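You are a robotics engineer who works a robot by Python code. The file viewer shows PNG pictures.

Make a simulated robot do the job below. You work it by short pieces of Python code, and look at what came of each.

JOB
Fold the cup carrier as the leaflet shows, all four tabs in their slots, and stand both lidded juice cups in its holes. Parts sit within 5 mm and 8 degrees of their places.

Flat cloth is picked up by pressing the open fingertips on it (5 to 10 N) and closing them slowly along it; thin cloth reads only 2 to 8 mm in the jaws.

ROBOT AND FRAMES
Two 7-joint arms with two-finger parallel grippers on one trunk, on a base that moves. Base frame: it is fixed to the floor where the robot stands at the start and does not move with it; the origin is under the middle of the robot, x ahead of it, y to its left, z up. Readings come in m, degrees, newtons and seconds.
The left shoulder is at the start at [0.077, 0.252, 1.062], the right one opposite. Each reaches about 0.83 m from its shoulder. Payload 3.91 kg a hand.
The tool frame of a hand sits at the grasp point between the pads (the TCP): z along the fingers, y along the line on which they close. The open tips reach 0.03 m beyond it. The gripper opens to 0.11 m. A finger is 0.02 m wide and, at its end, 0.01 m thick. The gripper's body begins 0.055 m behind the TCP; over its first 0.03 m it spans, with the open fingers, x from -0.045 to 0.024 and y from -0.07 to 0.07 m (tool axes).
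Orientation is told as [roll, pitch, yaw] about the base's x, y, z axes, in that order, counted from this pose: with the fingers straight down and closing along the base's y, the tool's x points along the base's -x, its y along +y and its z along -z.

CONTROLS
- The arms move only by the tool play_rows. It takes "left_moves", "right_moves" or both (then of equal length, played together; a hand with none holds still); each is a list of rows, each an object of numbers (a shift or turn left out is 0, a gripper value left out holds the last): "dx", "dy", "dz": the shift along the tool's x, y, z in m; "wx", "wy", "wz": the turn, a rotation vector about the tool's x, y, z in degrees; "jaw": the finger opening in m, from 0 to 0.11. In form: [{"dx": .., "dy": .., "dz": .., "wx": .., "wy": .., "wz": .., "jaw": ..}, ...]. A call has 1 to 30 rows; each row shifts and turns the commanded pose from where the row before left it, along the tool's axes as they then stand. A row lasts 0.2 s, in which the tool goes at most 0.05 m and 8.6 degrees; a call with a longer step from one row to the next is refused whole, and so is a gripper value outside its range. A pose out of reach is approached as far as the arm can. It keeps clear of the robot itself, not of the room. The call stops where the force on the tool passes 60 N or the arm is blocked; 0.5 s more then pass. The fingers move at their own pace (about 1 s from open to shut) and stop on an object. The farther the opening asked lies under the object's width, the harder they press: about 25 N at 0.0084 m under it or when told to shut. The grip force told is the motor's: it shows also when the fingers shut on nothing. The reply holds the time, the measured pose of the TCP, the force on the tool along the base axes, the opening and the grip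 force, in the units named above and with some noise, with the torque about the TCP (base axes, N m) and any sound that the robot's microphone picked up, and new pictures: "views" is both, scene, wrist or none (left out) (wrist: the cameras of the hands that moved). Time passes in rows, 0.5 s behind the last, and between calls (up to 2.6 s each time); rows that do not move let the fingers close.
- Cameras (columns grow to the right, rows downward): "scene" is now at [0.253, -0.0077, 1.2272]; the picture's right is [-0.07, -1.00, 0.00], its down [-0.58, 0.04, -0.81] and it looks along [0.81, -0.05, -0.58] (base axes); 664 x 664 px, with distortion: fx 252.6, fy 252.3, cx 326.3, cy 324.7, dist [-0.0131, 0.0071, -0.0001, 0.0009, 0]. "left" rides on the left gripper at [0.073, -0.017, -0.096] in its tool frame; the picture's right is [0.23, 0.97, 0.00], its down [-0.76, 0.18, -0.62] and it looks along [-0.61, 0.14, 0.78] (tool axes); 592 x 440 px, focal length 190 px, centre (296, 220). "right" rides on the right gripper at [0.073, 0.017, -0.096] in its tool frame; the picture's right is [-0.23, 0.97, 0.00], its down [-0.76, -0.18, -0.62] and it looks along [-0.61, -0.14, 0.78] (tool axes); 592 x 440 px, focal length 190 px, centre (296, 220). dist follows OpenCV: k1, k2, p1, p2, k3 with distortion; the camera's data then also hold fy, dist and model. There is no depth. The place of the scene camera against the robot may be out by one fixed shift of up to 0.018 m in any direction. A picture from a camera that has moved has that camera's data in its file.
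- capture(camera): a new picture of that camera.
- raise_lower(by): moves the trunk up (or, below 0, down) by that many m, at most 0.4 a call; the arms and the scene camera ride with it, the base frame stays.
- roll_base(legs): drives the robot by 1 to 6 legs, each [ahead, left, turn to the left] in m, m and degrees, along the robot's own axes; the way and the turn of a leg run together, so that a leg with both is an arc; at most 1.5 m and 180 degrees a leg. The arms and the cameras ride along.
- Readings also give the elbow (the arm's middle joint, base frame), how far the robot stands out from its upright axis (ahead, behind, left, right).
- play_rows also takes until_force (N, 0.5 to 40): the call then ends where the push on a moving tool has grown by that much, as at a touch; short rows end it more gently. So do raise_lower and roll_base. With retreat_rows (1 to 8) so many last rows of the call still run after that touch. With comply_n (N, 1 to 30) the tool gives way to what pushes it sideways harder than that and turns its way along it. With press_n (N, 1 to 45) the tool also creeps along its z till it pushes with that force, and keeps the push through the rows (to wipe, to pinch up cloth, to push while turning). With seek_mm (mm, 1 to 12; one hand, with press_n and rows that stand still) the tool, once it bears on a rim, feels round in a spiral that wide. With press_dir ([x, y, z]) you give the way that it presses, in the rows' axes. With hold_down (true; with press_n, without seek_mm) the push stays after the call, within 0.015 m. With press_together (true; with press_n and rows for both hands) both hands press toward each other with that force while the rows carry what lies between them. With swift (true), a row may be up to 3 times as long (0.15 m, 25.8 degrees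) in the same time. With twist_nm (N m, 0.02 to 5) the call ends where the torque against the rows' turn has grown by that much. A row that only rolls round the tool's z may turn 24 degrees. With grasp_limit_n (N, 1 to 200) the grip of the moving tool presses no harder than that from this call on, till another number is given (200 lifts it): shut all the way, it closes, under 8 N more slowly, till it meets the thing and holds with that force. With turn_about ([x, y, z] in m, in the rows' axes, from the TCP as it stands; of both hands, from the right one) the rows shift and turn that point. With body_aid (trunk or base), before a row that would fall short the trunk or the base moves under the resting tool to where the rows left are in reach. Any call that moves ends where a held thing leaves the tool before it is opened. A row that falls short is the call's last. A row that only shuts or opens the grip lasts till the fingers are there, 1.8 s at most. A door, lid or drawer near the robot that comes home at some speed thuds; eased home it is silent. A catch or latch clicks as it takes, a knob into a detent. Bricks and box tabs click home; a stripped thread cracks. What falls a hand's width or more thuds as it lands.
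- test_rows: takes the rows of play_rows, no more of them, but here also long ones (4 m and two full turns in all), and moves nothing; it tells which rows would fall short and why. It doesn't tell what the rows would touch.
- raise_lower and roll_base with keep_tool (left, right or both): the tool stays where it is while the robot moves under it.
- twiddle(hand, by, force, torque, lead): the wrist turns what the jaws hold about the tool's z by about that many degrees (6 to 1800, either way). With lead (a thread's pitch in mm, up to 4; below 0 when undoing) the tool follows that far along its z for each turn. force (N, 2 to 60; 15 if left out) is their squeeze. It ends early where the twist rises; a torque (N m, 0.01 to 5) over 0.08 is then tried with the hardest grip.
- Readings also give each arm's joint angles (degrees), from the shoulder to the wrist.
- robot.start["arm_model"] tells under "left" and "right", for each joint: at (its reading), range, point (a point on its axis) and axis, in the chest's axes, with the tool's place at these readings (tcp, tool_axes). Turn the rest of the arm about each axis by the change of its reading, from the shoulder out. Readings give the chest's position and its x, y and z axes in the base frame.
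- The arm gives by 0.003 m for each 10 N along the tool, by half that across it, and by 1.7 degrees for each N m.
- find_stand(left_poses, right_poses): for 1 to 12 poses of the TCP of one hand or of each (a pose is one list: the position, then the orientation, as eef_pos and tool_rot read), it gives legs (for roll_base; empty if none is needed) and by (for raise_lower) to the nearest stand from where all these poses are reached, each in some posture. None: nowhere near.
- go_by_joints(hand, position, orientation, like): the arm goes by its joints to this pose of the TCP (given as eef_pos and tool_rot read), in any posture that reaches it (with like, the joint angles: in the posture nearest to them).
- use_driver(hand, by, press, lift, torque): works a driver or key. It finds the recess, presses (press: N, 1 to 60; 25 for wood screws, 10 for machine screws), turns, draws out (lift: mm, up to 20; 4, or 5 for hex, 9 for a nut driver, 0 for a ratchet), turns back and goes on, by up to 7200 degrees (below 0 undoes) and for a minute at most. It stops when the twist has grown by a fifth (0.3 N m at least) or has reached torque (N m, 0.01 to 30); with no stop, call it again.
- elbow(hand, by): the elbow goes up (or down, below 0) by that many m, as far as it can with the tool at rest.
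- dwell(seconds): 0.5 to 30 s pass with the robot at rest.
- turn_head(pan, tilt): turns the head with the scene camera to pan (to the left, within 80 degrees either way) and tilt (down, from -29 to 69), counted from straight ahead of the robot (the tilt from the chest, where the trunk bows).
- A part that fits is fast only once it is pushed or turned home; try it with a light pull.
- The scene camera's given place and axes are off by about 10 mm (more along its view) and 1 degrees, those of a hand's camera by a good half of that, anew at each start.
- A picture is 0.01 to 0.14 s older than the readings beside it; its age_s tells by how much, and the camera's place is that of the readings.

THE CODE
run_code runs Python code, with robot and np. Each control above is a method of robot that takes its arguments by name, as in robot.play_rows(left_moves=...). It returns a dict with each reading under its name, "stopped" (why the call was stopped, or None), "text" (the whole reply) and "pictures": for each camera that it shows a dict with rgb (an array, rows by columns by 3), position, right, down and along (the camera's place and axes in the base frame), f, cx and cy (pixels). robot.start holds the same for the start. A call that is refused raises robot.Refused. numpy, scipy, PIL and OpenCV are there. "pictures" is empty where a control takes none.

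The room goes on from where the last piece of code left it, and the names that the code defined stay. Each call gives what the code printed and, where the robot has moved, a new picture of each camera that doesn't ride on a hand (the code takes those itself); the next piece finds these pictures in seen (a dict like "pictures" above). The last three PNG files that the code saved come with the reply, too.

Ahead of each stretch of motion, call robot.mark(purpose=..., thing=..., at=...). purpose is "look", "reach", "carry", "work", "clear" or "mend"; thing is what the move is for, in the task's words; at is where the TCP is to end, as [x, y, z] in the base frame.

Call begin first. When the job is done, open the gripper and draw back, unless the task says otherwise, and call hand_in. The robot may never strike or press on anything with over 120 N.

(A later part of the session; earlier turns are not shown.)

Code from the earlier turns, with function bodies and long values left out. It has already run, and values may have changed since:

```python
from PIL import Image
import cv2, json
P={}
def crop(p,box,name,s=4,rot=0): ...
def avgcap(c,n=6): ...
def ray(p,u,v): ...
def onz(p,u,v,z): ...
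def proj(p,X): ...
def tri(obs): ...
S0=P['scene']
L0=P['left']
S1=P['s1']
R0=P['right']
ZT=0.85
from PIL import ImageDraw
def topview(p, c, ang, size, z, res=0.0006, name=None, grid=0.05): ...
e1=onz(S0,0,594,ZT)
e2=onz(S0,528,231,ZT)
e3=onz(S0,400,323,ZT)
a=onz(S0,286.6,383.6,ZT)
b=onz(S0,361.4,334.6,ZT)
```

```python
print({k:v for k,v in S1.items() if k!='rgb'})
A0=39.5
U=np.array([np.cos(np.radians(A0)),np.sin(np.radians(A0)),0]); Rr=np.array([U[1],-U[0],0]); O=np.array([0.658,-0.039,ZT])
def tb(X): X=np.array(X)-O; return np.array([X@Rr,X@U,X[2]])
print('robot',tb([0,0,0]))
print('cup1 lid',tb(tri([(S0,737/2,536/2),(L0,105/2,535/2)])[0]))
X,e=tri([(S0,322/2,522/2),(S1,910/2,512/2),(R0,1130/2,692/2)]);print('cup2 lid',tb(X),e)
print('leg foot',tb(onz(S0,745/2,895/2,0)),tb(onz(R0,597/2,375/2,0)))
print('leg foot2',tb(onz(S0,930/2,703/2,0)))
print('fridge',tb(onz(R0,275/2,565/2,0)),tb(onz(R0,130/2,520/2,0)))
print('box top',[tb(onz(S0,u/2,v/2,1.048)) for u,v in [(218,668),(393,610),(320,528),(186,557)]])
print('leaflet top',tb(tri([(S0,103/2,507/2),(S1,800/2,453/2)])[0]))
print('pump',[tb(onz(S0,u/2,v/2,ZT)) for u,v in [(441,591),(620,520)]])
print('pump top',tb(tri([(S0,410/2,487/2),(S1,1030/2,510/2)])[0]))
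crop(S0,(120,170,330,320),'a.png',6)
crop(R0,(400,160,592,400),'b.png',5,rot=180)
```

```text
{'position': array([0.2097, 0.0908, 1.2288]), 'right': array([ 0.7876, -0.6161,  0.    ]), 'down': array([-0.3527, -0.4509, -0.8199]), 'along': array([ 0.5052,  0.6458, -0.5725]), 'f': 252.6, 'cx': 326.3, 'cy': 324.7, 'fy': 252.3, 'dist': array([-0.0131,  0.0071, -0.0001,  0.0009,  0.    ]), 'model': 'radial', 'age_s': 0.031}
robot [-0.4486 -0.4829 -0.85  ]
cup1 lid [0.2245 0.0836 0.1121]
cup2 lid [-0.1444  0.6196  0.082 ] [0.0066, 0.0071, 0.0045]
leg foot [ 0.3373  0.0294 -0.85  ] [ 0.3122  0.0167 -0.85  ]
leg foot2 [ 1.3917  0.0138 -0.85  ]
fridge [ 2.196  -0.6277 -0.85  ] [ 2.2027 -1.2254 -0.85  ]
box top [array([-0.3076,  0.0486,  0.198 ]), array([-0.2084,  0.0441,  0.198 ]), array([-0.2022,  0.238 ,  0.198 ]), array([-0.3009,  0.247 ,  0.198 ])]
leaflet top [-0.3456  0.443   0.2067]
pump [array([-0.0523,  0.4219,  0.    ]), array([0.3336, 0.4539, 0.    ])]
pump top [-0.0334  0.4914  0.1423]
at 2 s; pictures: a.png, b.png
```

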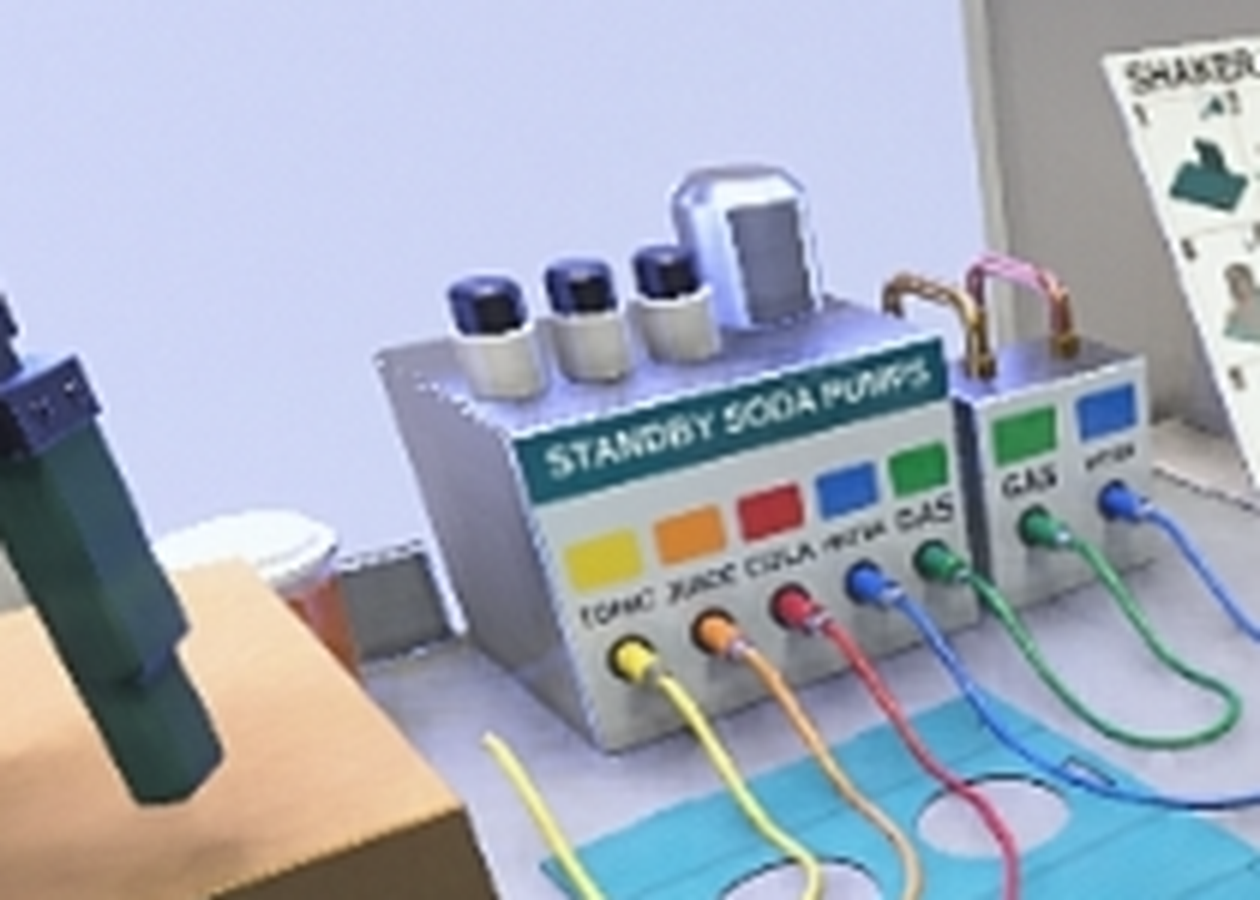

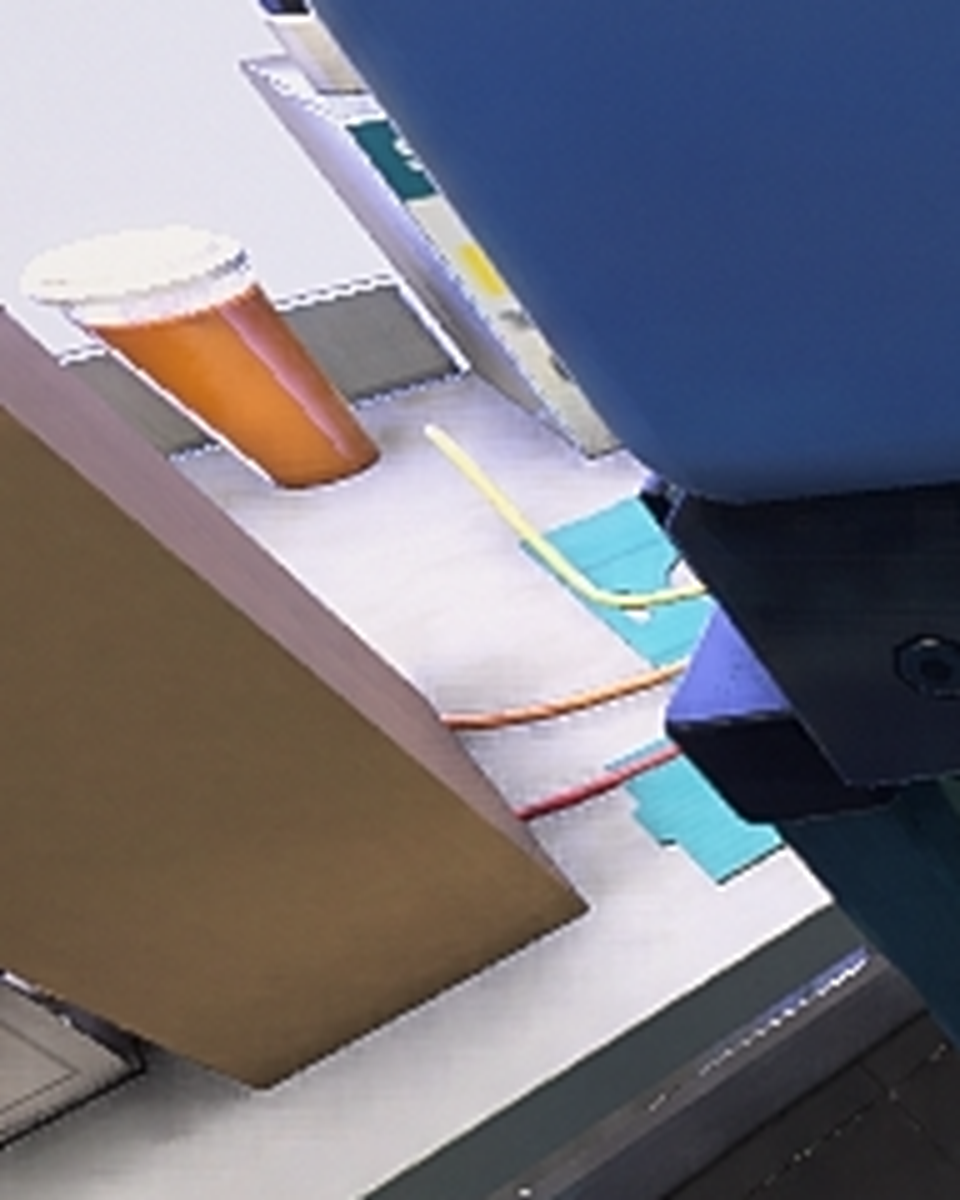

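```python
def show(r,keys=None):
    ks=['stopped','left_eef_pos','left_tool_rot','left_force','left_gripper_width','right_eef_pos','right_tool_rot','right_force','right_gripper_width','robot x, y, heading','chest position']
    print({k:r.get(k) for k in (keys or ks)})
def arc_leg(cur,goal):
    th=np.radians(goal[2]-cur[2]); h=np.radians(cur[2])
    d=np.array([[np.cos(h),np.sin(h)],[-np.sin(h),np.cos(h)]])@(np.array(goal[:2])-np.array(cur[:2]))
    V=np.eye(2) if abs(th)<1e-6 else np.array([[np.sin(th),-(1-np.cos(th))],[1-np.cos(th),np.sin(th)]])/th
    v=np.linalg.solve(V,d); return [float(v[0]),float(v[1]),float(np.degrees(th))]
g=O+0.0*Rr-0.43*U
robot.mark(purpose='reach',thing='cup carrier',at=[0.59,0.24,1.22])
r=robot.raise_lower(by=0.12); print(r['text'])
leg=arc_leg(r['robot x, y, heading'],[g[0],g[1],A0]); print(leg,g)
r=robot.roll_base(legs=[leg]); print(r['text'])
r=robot.turn_head(pan=0,tilt=48); print(r['text'])
```

```text
time: 3.7
left_eef_pos: [0.5351, 0.2557, 1.2188]
left_tool_rot: [-0.1, 0.1, 0.0]
left_force: [-0.3, 0.1, 0.5]
left_torque: [0.0, -0.02, 0.01]
left_gripper_width: 0.1099
left_grip_force: 0.0
left_joint angles: [128.4, 37.2, -77.1, 78.5, -80.4, 115.1, -134.8]
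left_elbow: [0.3194, 0.4304, 1.2764]
right_eef_pos: [0.3296, -0.1581, 1.1539]
right_tool_rot: [0.0, 0.1, 0.1]
right_force: [0.2, 0.8, 0.5]
right_torque: [0.02, 0.0, 0.02]
right_gripper_width: 0.1101
right_grip_force: 0.0
right_joint angles: [112.1, 37.3, -57.4, 128.0, -67.8, 115.1, -84.2]
right_elbow: [0.3307, -0.4321, 1.2039]
trunk travel left (down, up): [-0.445, 0.069]
robot x, y, heading: [-0.0017, 0.0045, -0.1]
stands out: [0.588, 0.28, 0.504, 0.509]
chest position: [0.0328, 0.001, 1.1919]
chest axes: [[0.9303, 0.0, -0.3667], [0.0, 1.0, -0.0001], [0.3667, 0.0001, 0.9303]]
head pan, tilt: [52.0, 34.9]
[0.20591990903361237, -0.41724835536300203, 39.6] [ 0.3262 -0.3125  0.85  ]
time: 8.0
left_eef_pos: [0.5782, 0.2235, 1.2202]
left_tool_rot: [-0.1, -0.1, 39.6]
left_force: [0.7, -0.5, 0.2]
left_torque: [-0.01, -0.02, -0.02]
left_gripper_width: 0.1099
left_grip_force: 0.1
left_joint angles: [128.5, 37.2, -77.0, 78.6, -80.3, 115.1, -134.8]
left_elbow: [0.3023, 0.2201, 1.2759]
right_eef_pos: [0.6843, -0.2267, 1.1563]
right_tool_rot: [0.0, 0.1, 39.5]
right_force: [0.5, 0.1, -1.1]
right_torque: [-0.03, 0.0, 0.0]
right_gripper_width: 0.1101
right_grip_force: 0.0
right_joint angles: [112.2, 37.3, -57.4, 128.0, -67.7, 115.1, -84.1]
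right_elbow: [0.8635, -0.4375, 1.2068]
trunk travel left (down, up): [-0.444, 0.07]
robot x, y, heading: [0.3277, -0.312, 39.6]
stands out: [0.587, 0.28, 0.505, 0.509]
chest position: [0.3535, -0.2949, 1.1928]
chest axes: [[0.7182, 0.5916, -0.3664], [-0.6359, 0.7718, -0.0003], [0.2825, 0.2332, 0.9305]]
head pan, tilt: [52.0, 34.9]
time: 9.6
left_eef_pos: [0.5785, 0.223, 1.2204]
left_tool_rot: [-0.1, -0.1, 39.6]
left_force: [-0.4, 1.7, -0.1]
left_torque: [-0.01, 0.0, -0.01]
left_gripper_width: 0.1099
left_grip_force: 0.0
left_joint angles: [128.5, 37.2, -77.0, 78.6, -80.3, 115.1, -134.8]
left_elbow: [0.3023, 0.2201, 1.2759]
right_eef_pos: [0.6846, -0.2271, 1.1563]
right_tool_rot: [0.0, 0.0, 39.5]
right_force: [0.9, -0.9, -1.0]
right_torque: [-0.03, 0.02, 0.0]
right_gripper_width: 0.1101
right_grip_force: 0.1
right_joint angles: [112.3, 37.3, -57.4, 128.0, -67.7, 115.1, -84.1]
right_elbow: [0.8598, -0.4362, 1.2042]
trunk travel left (down, up): [-0.444, 0.07]
robot x, y, heading: [0.3279, -0.3121, 39.6]
stands out: [0.587, 0.28, 0.504, 0.51]
chest position: [0.3539, -0.2954, 1.1928]
chest axes: [[0.7181, 0.5918, -0.3663], [-0.636, 0.7717, 0.0], [0.2827, 0.233, 0.9305]]
head pan, tilt: [0.0, 47.9]
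at 10 s; pictures: scene
```

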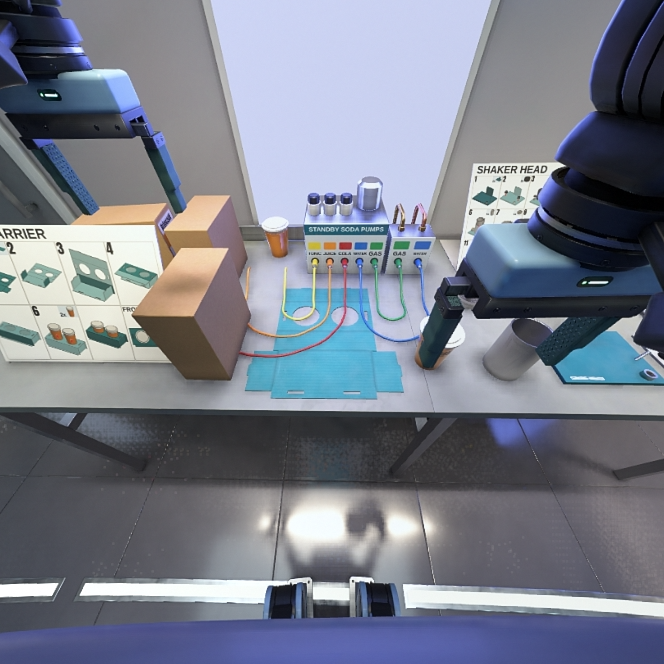

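```python
S2=avgcap('scene',6);L2=avgcap('left',4);R2=avgcap('right',4)
print({k:v for k,v in S2.items() if k!='rgb'})
crop(S2,(225,205,455,420),'a.png',6)
crop(L2,(0,0,592,440),'b.png',2.5,rot=180)
crop(R2,(0,0,592,440),'c.png',2.5,rot=180)
```

```text
{'position': array([ 0.4759, -0.193 ,  1.3371]), 'right': array([ 0.6366, -0.7712,  0.    ]), 'down': array([-0.5726, -0.4727, -0.6698]), 'along': array([ 0.5166,  0.4264, -0.7425]), 'f': 252.6, 'cx': 326.3, 'cy': 324.7, 'fy': 252.3, 'dist': array([-0.0131,  0.0071, -0.0001,  0.0009,  0.    ]), 'model': 'radial', 'age_s': 0.028}
at 10 s; pictures: a.png, b.png, c.png
```

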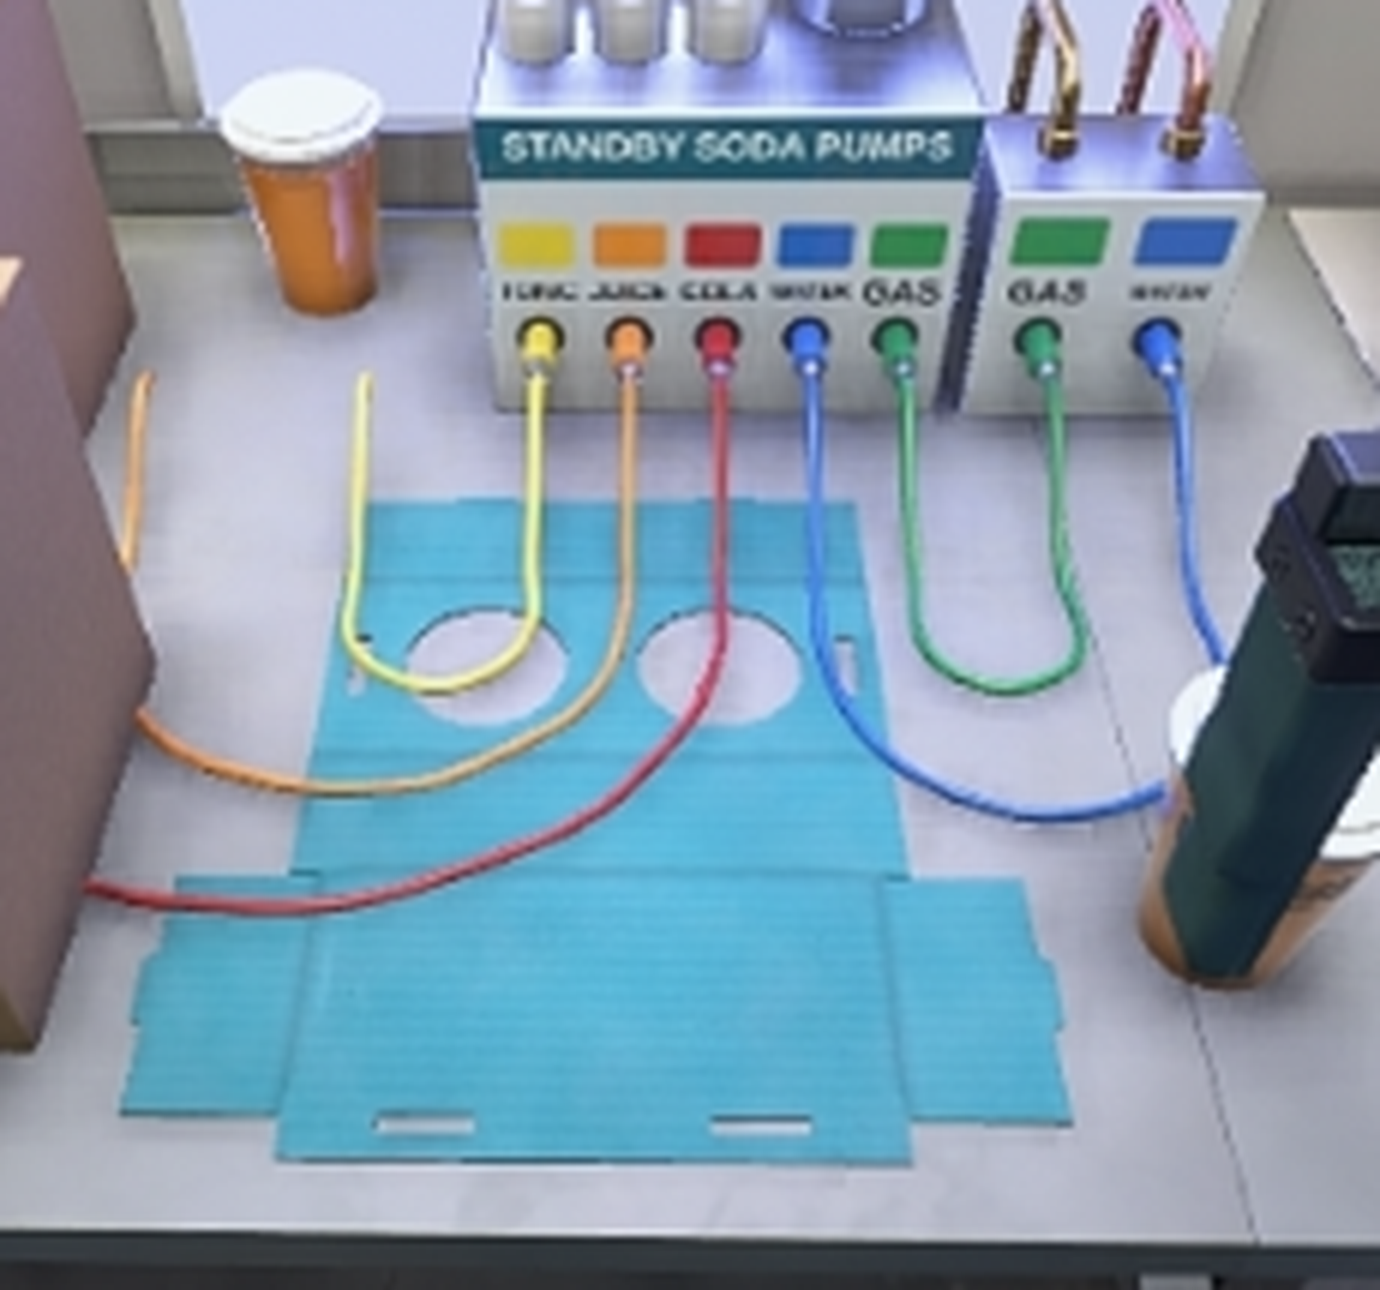

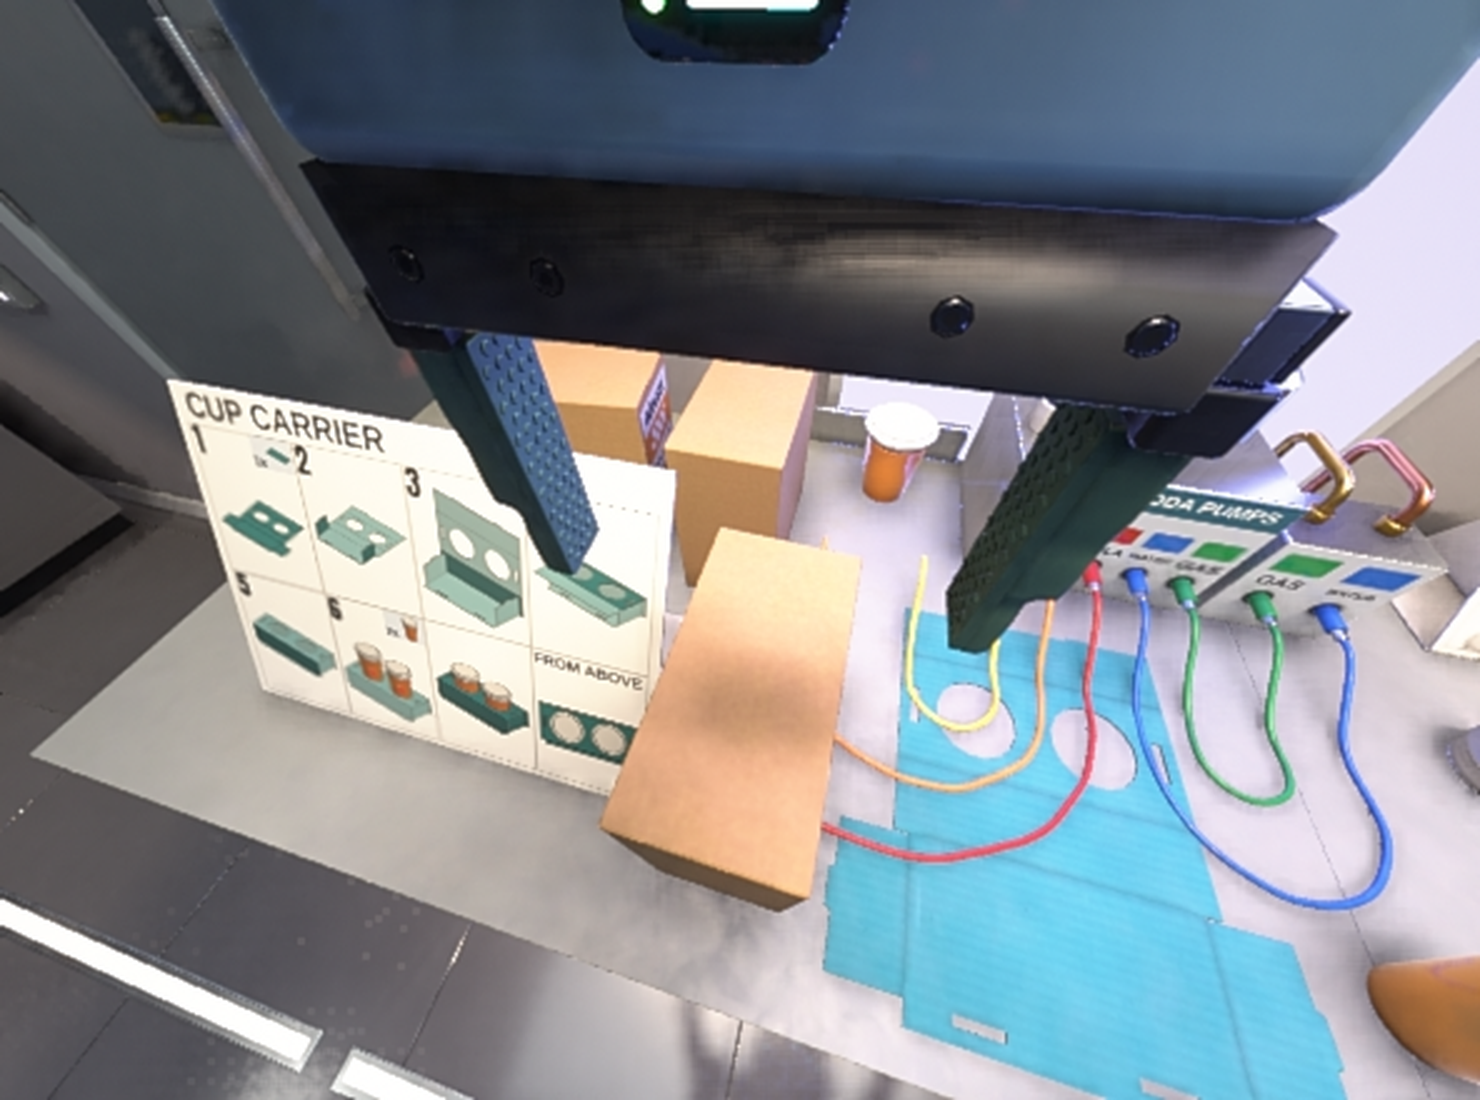

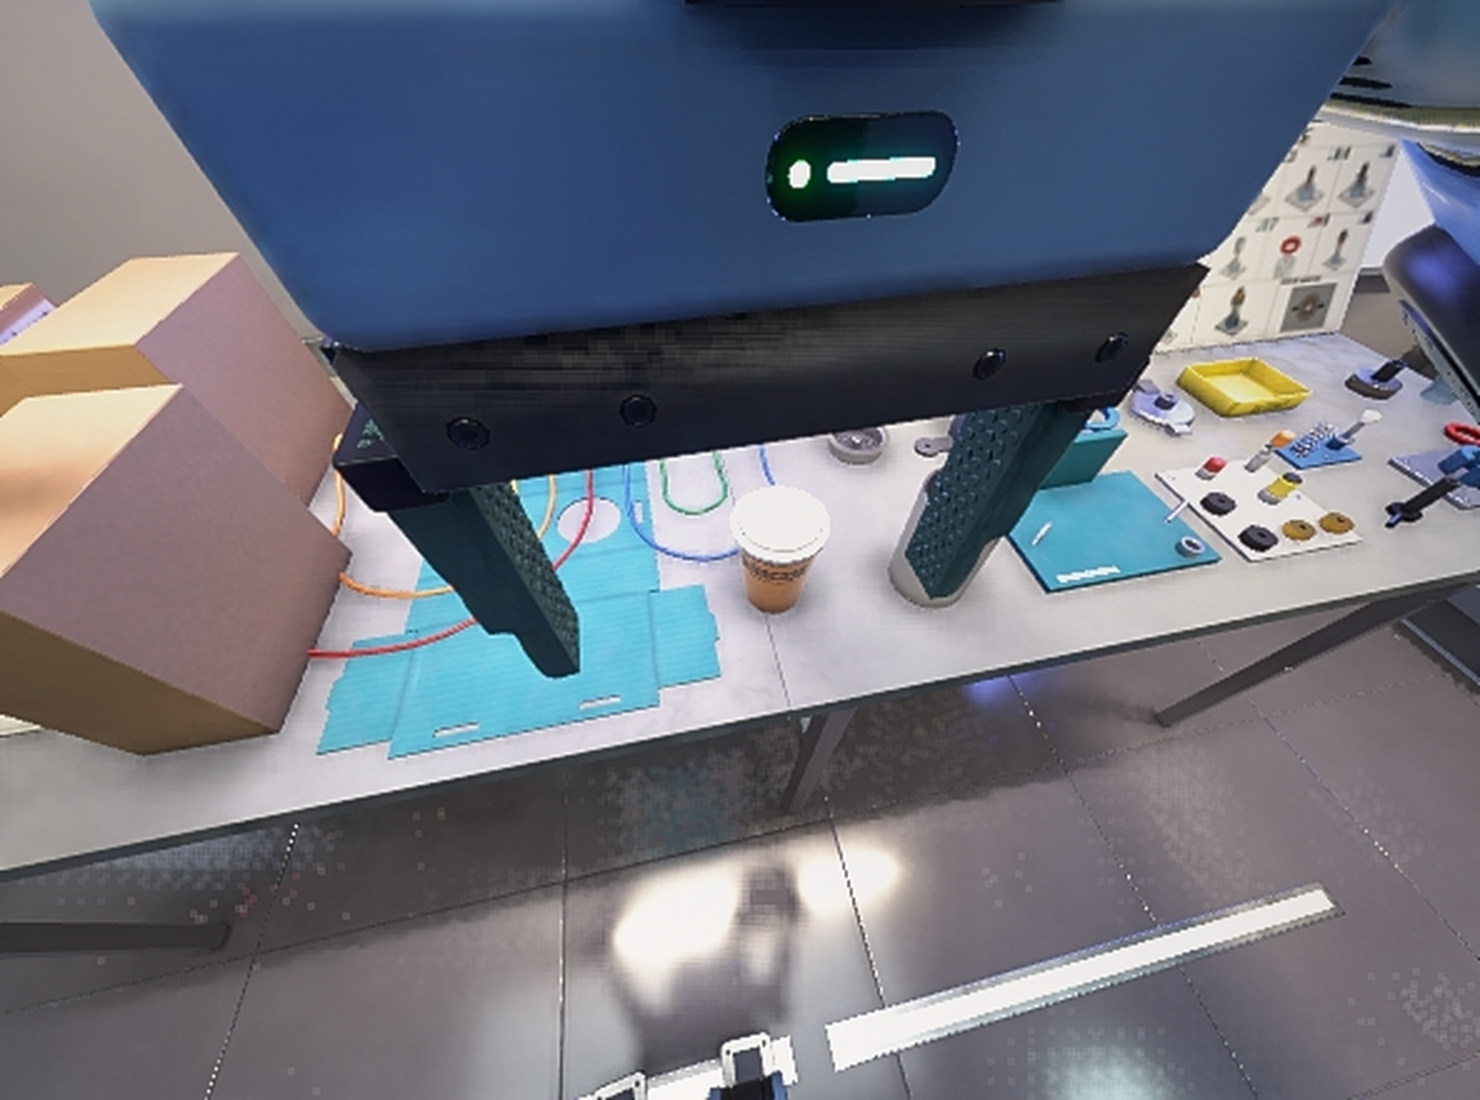

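```python
for p,n in [(S2,'a'),(L2,'b'),(R2,'c')]:
    topview(p,(O+0.16*U)[:2],A0,(0.46,0.44),ZT+0.002,res=0.0004,name=n+'.png',grid=0.02)
```

```text
at 10 s; pictures: a.png, b.png, c.png
```

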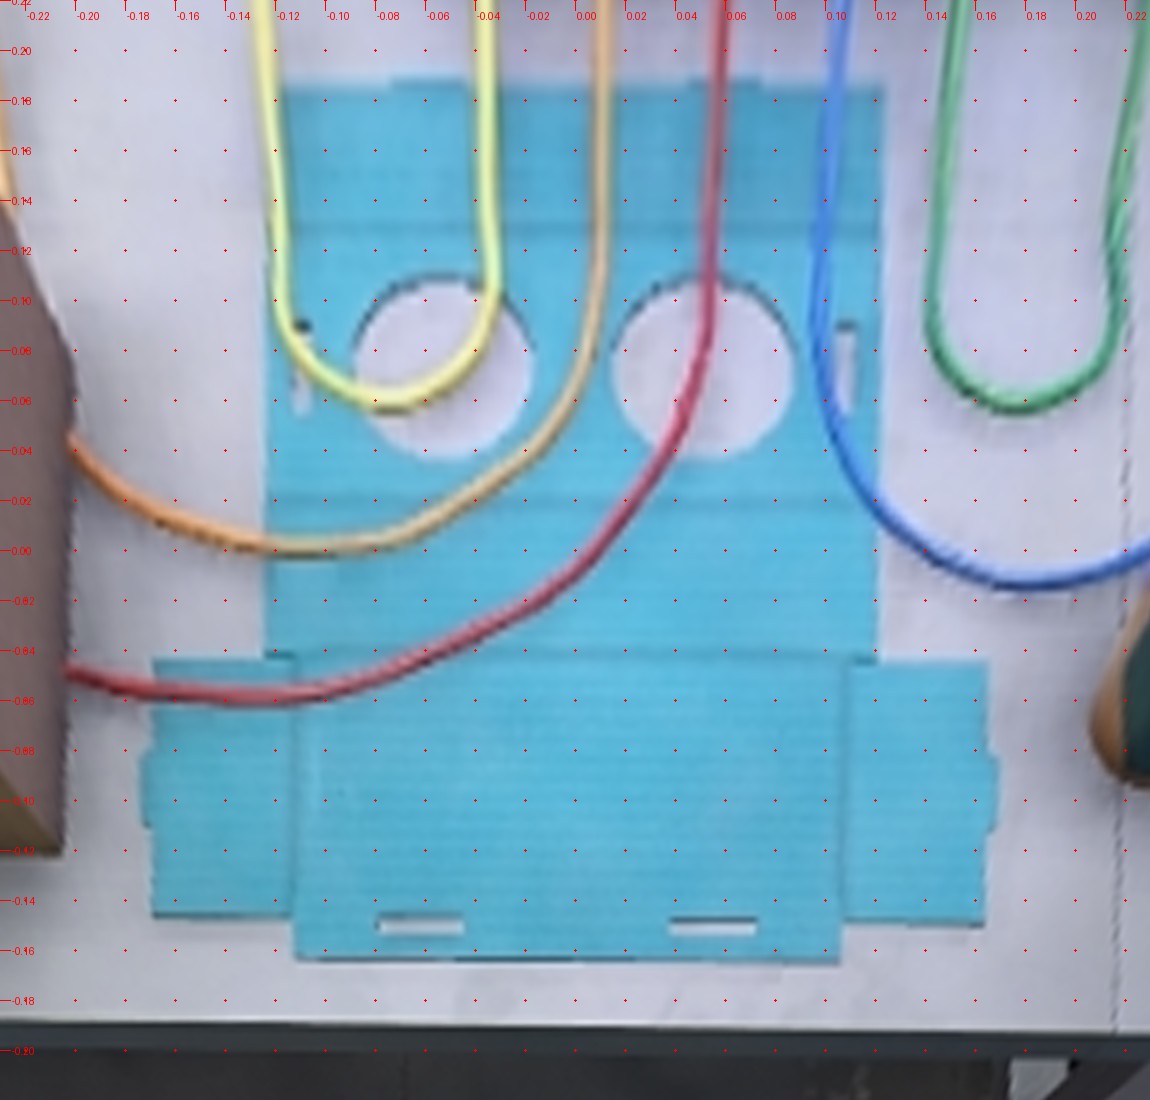

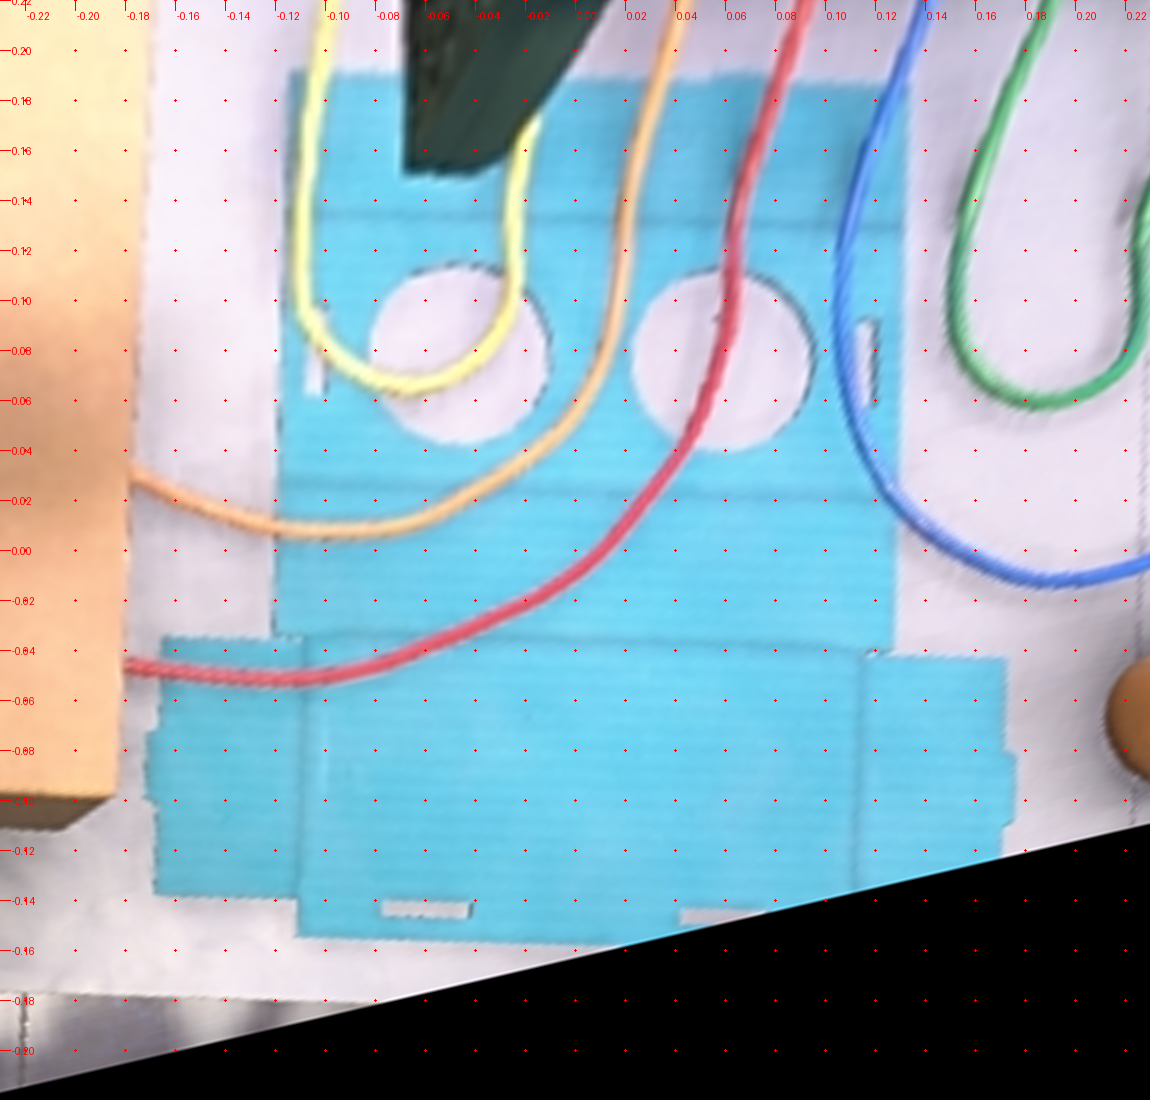

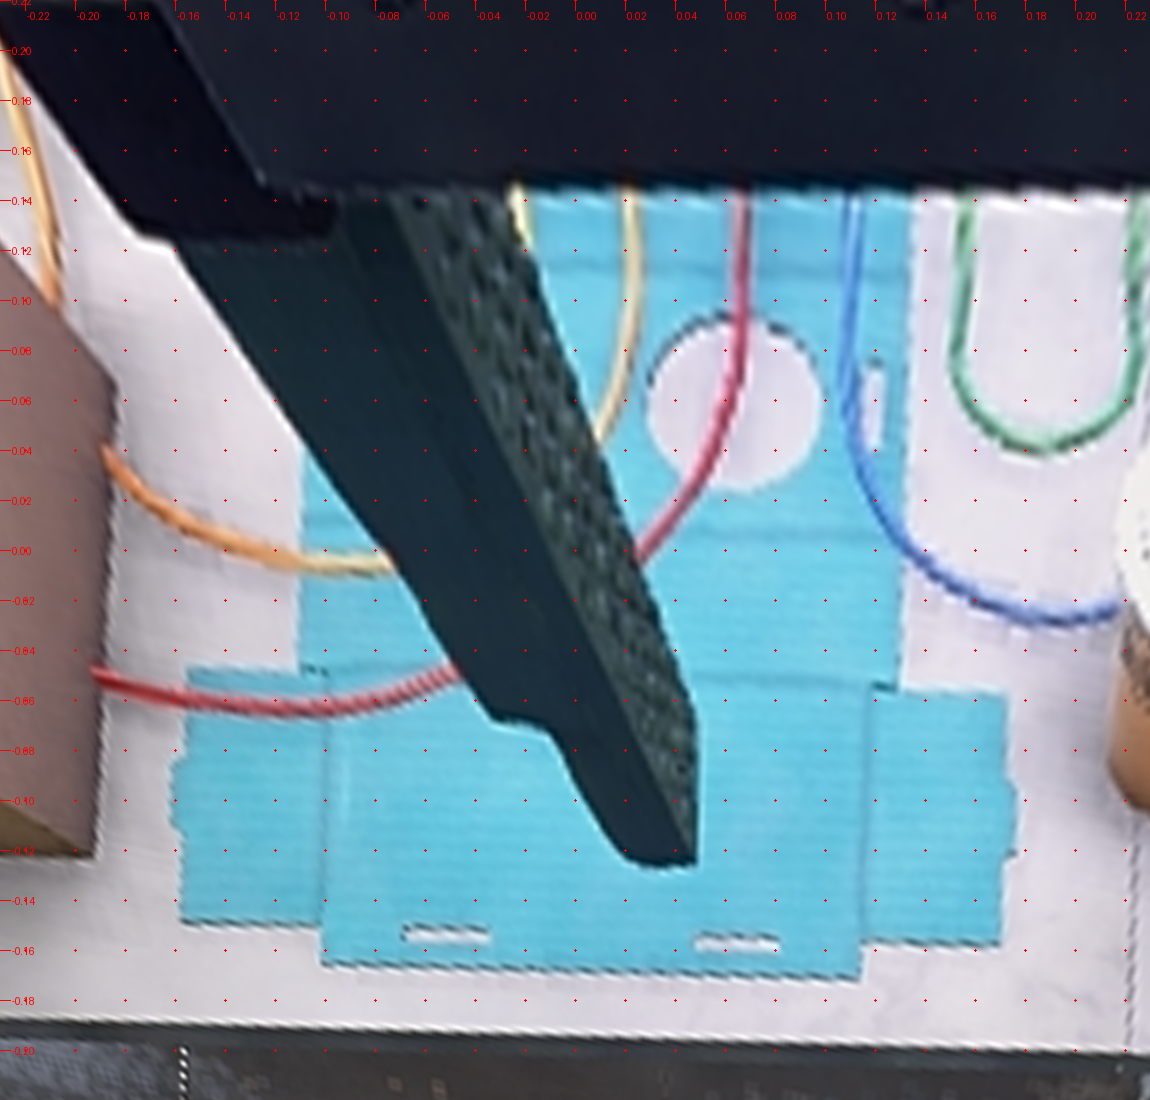

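```python
from scipy.spatial.transform import Rotation as Rot
from scipy.optimize import least_squares
def unrect(p,c,ang,size,z,res,i,j):
    a=np.radians(ang); Uu=np.array([np.cos(a),np.sin(a)]); Rq=np.array([np.sin(a),-np.cos(a)])
    W,H=int(size[0]/res),int(size[1]/res)
    xy=np.array(c[:2])+(i-W/2)*res*Rq+(H/2-j)*res*Uu
    return proj(p,[xy[0],xy[1],z])[0]
def corr(p,d):
    Rm=np.stack([p['right'],p['down'],p['along']],1)
    u_,_,vt=np.linalg.svd(Rm); Rm=u_@vt
    R2_=Rm@Rot.from_rotvec(d[:3]).as_matrix()
    q=dict(p); q['right'],q['down'],q['along']=R2_.T; q['position']=np.array(p['position'])+Rm@d[3:6]
    return q
dims0=dict(hw=.11,d=.121,fl=.057,f0=.016,f1=.002,HW=.123,Lb=.06,Ld=.109,Lf=.057,hy=.052,hx=.114,sy=.0585,sx=.108,dsy=.109)
def feat(n,D):
    s=1 if n[-1]=='L' else -1; k=n[:-1]
    return {'F':(-D['d'],s*D['hw']),'fo':(-D['d']+D['f0'],s*(D['hw']+D['fl'])),'bo':(-D['f1'],s*(D['hw']+D['fl'])),'far':(D['Lb']+D['Ld']+D['Lf'],s*D['HW']),
      'hole':(D['hx'],s*D['hy']),'slot':(-D['sx'],s*D['sy']),'dslot':(D['hx'],s*D['dsy']),'strip':(0,s*D['HW'])}[k]
OBS=[]
c2=(O+0.16*U)[:2]
def addrect(cam,p,pts,c=c2,ang=A0,size=(0.46,0.44),z=ZT+0.002,res=0.0004,w=1):
    for n,(i,j) in pts.items(): OBS.append((cam,p,n,unrect(p,c,ang,size,z,res,i,j),w))
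addrect('scene',S2,dict(FL=(294,959),FR=(841,963),foL=(152,915),foR=(984,924),boL=(153,659),boR=(987,661),farR=(885,87),holeL=(444,368),holeR=(703,368),slotL=(421,924),slotR=(714,927),dslotR=(847,368),stripL=(265,654),stripR=(879,660)))
addrect('left',L2,dict(FL=(297,936),foL=(155,894),boL=(162,637),boR=(1006,659),farL=(290,72),farR=(909,87),holeL=(460,354),holeR=(723,361),slotL=(426,910),dslotR=(867,363),stripL=(273,634),stripR=(894,651)))
addrect('right',R2,dict(FL=(322,963),FR=(860,980),foL=(180,922),foR=(1000,945),boL=(189,667),boR=(1005,694),holeR=(734,403),slotL=(446,935),slotR=(737,943),dslotR=(874,407),stripR=(897,688)))
kw=dict(c=(0.78,0.08),ang=38,size=(0.9,0.7),z=ZT,res=0.0006)
addrect('scene',S0,dict(FL=(595,868),FR=(969,857),foL=(500,845),foR=(1068,828),boL=(499,673),boR=(1065,655),farL=(569,293),farR=(985,271),holeL=(690,473),holeR=(867,465),slotL=(682,843),slotR=(882,837)),**kw)
addrect('scene',S1,dict(FL=(581,864),foL=(485,840),farR=(982,257),holeL=(681,458),holeR=(859,455),slotL=(668,840)),**kw)
for n,uv in dict(foL=(403,248),FL=(340,262),FR=(175,363),foR=(156,395),slotL=(305,301),slotR=(218,353)).items(): OBS.append(('left',L0,n,np.array(uv)/2-0.25,0.6))
keys=list(dims0)
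def unpack(x):
    return {'scene':x[0:6],'left':x[6:12],'right':x[12:18]},x[18:22],dict(zip(keys,x[22:22+len(keys)]))
def resid(x):
    C,b,D=unpack(x); out=[]
    Rz=Rot.from_euler('z',b[3]).as_matrix()
    for cam,p,n,uv,w in OBS:
        X=b[:3]+Rz@np.array([*feat(n,D),0])
        out+=list((proj(corr(p,C[cam]),X)[0]-uv)*w/0.4)
    out+=list(x[0:3]/0.012)+list(x[3:6]/0.010)+list(x[6:9]/0.007)+list(x[9:12]/0.004)+list(x[12:15]/0.007)+list(x[15:18]/0.004)
    out+=[(D[k]-dims0[k])/0.004 for k in keys]
    return np.array(out)
x0=np.r_[np.zeros(18),(O+0.12*U),np.radians(A0),[dims0[k] for k in keys]]
s=least_squares(resid,x0); CC,b0,D=unpack(s.x)
cov=np.linalg.inv(s.jac.T@s.jac)
print(CC,b0,np.degrees(b0[3]),np.sqrt(np.diag(cov))[18:22]); print({k:round(v,4) for k,v in D.items()}); print(np.sqrt(np.mean(s.fun[:2*len(OBS)]**2))*0.4)
crop(L2,(130,160,430,300),'a.png',5); crop(R2,(170,150,470,290),'b.png',5)
```

```text
{'scene': array([-0.0129,  0.0006,  0.0153,  0.008 , -0.0046, -0.0087]), 'left': array([ 0.0073,  0.0101,  0.002 , -0.0012,  0.    , -0.0086]), 'right': array([-0.0039,  0.001 , -0.0044, -0.0024,  0.0032, -0.0121])} [0.7506 0.0304 0.8485 0.6653] 38.11819993346786 [0.0007 0.0009 0.0026 0.0016]
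{'hw': np.float64(0.112), 'd': np.float64(0.1225), 'fl': np.float64(0.0581), 'f0': np.float64(0.0155), 'f1': np.float64(0.0018), 'HW': np.float64(0.1249), 'Lb': np.float64(0.061), 'Ld': np.float64(0.11), 'Lf': np.float64(0.058), 'hy': np.float64(0.0529), 'hx': np.float64(0.1161), 'sy': np.float64(0.06), 'sx': np.float64(0.1097), 'dsy': np.float64(0.1108)}
0.2945846635682412
at 10 s; pictures: a.png, b.png
```

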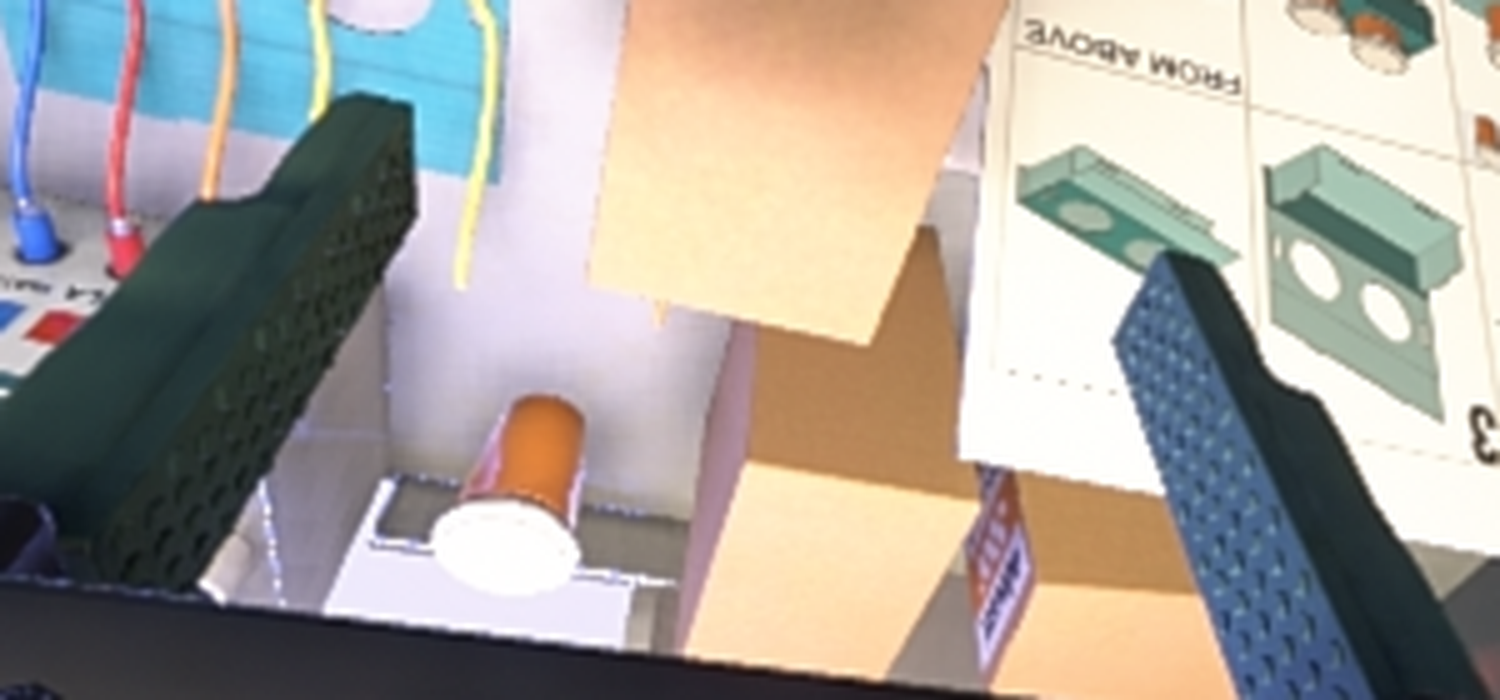

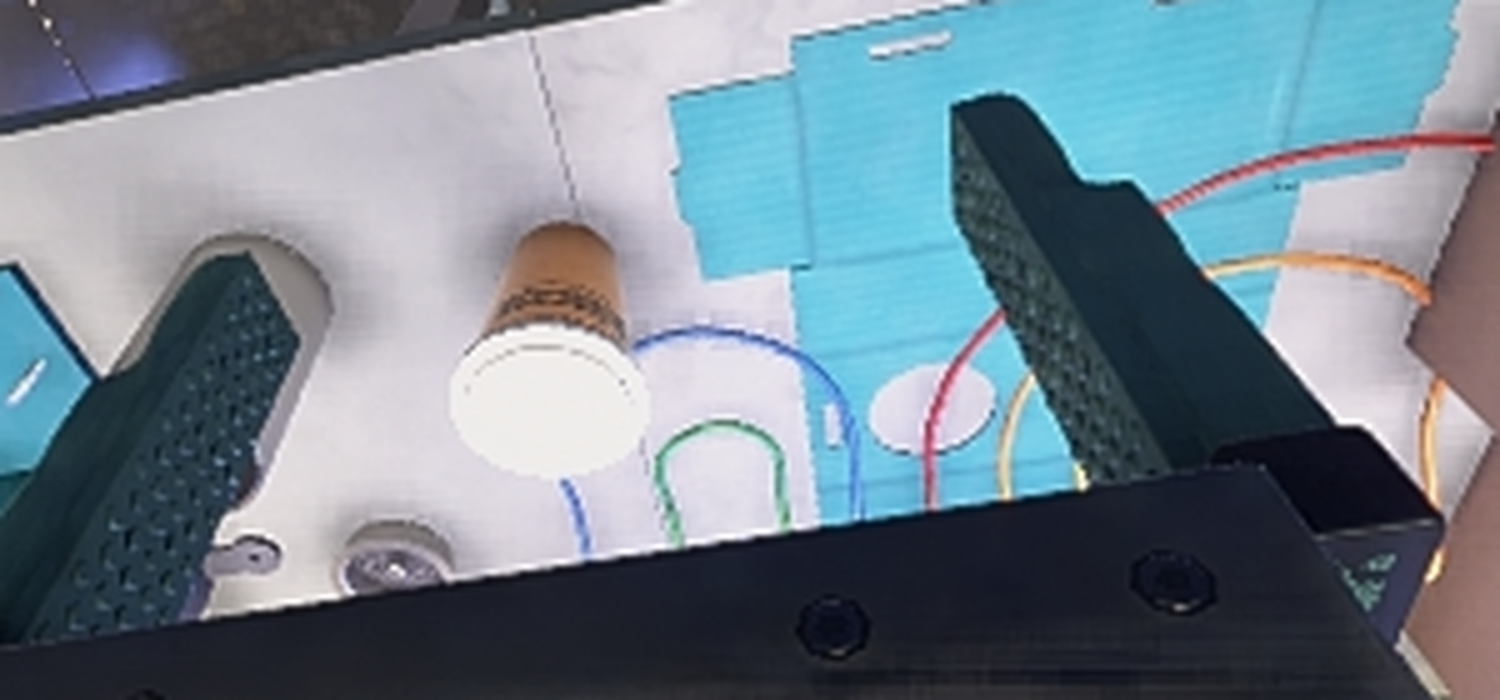

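```python
R00=np.diag([-1.,1,-1])
def toolR(rpy): return Rot.from_euler('xyz',rpy,degrees=True).as_matrix()@R00
def rpy_of(Rm): return Rot.from_matrix(Rm@R00).as_euler('xyz',degrees=True)
def state():
    return robot.capture(camera='left')
st=state(); print(st.keys())
def cam_in_tool(p,pos,rpy):
    Rt=toolR(rpy); q={k:v for k,v in p.items()}
    q['position']=Rt.T@(np.array(p['position'])-pos)
    for k in ['right','down','along']: q[k]=Rt.T@np.array(p[k])
    return q
TC={'left':cam_in_tool(L2,r['left_eef_pos'],r['left_tool_rot']),'right':cam_in_tool(R2,r['right_eef_pos'],r['right_tool_rot'])}
for h in TC: print({k:TC[h][k] for k in ['position','right','down','along']})
FO=[('left',(1,-1),(212.4,180.6)),('left',(-1,-1),(213.2,202.6)),('left',(1,1),(362.6,210.2)),('left',(-1,1),(352.6,228.6)),
    ('right',(1,-1),(219.6,200.6)),('right',(-1,-1),(229.8,218.4)),('right',(1,1),(360.2,171)),('right',(-1,1),(360.6,192.4))]
def resid2(x):
    C,b,D=unpack(x); out=list(resid(x[:-3])); fx,fy_,fz=x[-3:]
    for h,(sx,sy),uv in FO:
        out+=list((proj(corr(TC[h],C[h]),[sx*fx,sy*fy_,fz])[0]-(np.array(uv)-0.5))/0.4)
    out+=[(fx-0.01)/0.001,(fy_-0.055)/0.0005,(fz-0.03)/0.001]
    return np.array(out)
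s=least_squares(resid2,np.r_[s.x,0.01,0.055,0.03]); CC,b0,D=unpack(s.x)
cov=np.linalg.inv(s.jac.T@s.jac)
print(CC,b0,np.degrees(b0[3]),np.sqrt(np.diag(cov))[18:22],s.x[-3:]); print({k:round(float(v),4) for k,v in D.items()}); print(s.fun[-19:]*0.4)
XBA=s.x.copy()
```

```text
dict_keys(['stopped', 'text', 'taken', 'pictures'])
{'position': array([ 0.0737, -0.0187, -0.0951]), 'right': array([ 0.2262,  0.9741, -0.0012]), 'down': array([-0.7625,  0.1763, -0.6225]), 'along': array([-0.6061,  0.1417,  0.7826])}
{'position': array([ 0.0722,  0.0168, -0.0951]), 'right': array([-0.2283,  0.9735,  0.0009]), 'down': array([-0.761 , -0.1779, -0.6238]), 'along': array([-0.6071, -0.1431,  0.7816])}
{'scene': array([-0.0163,  0.004 ,  0.014 ,  0.0028, -0.0043, -0.0051]), 'left': array([ 0.0034, -0.0026, -0.0043,  0.0074, -0.0059, -0.002 ]), 'right': array([-0.0059, -0.0116, -0.0036,  0.0081, -0.0004, -0.0108])} [0.7482 0.0326 0.8462 0.6626] 37.966064563326256 [0.0006 0.0006 0.0014 0.0012] [0.0094 0.0561 0.0276]
{'hw': 0.1116, 'd': 0.1214, 'fl': 0.0578, 'f0': 0.0155, 'f1': 0.0016, 'HW': 0.1246, 'Lb': 0.0608, 'Ld': 0.1098, 'Lf': 0.0578, 'hy': 0.0528, 'hx': 0.1159, 'sy': 0.0598, 'sx': 0.1087, 'dsy': 0.1108}
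[ 0.2382 -0.3696  0.3952 -0.1161  0.0362  0.5074  0.1777  0.0005  0.1629 -0.2439  0.1778 -0.4691 -0.0261  0.0292  0.2639  0.4883 -0.2432  0.9149 -0.9726]
at 10 s; pictures: none, as the robot has not moved
```

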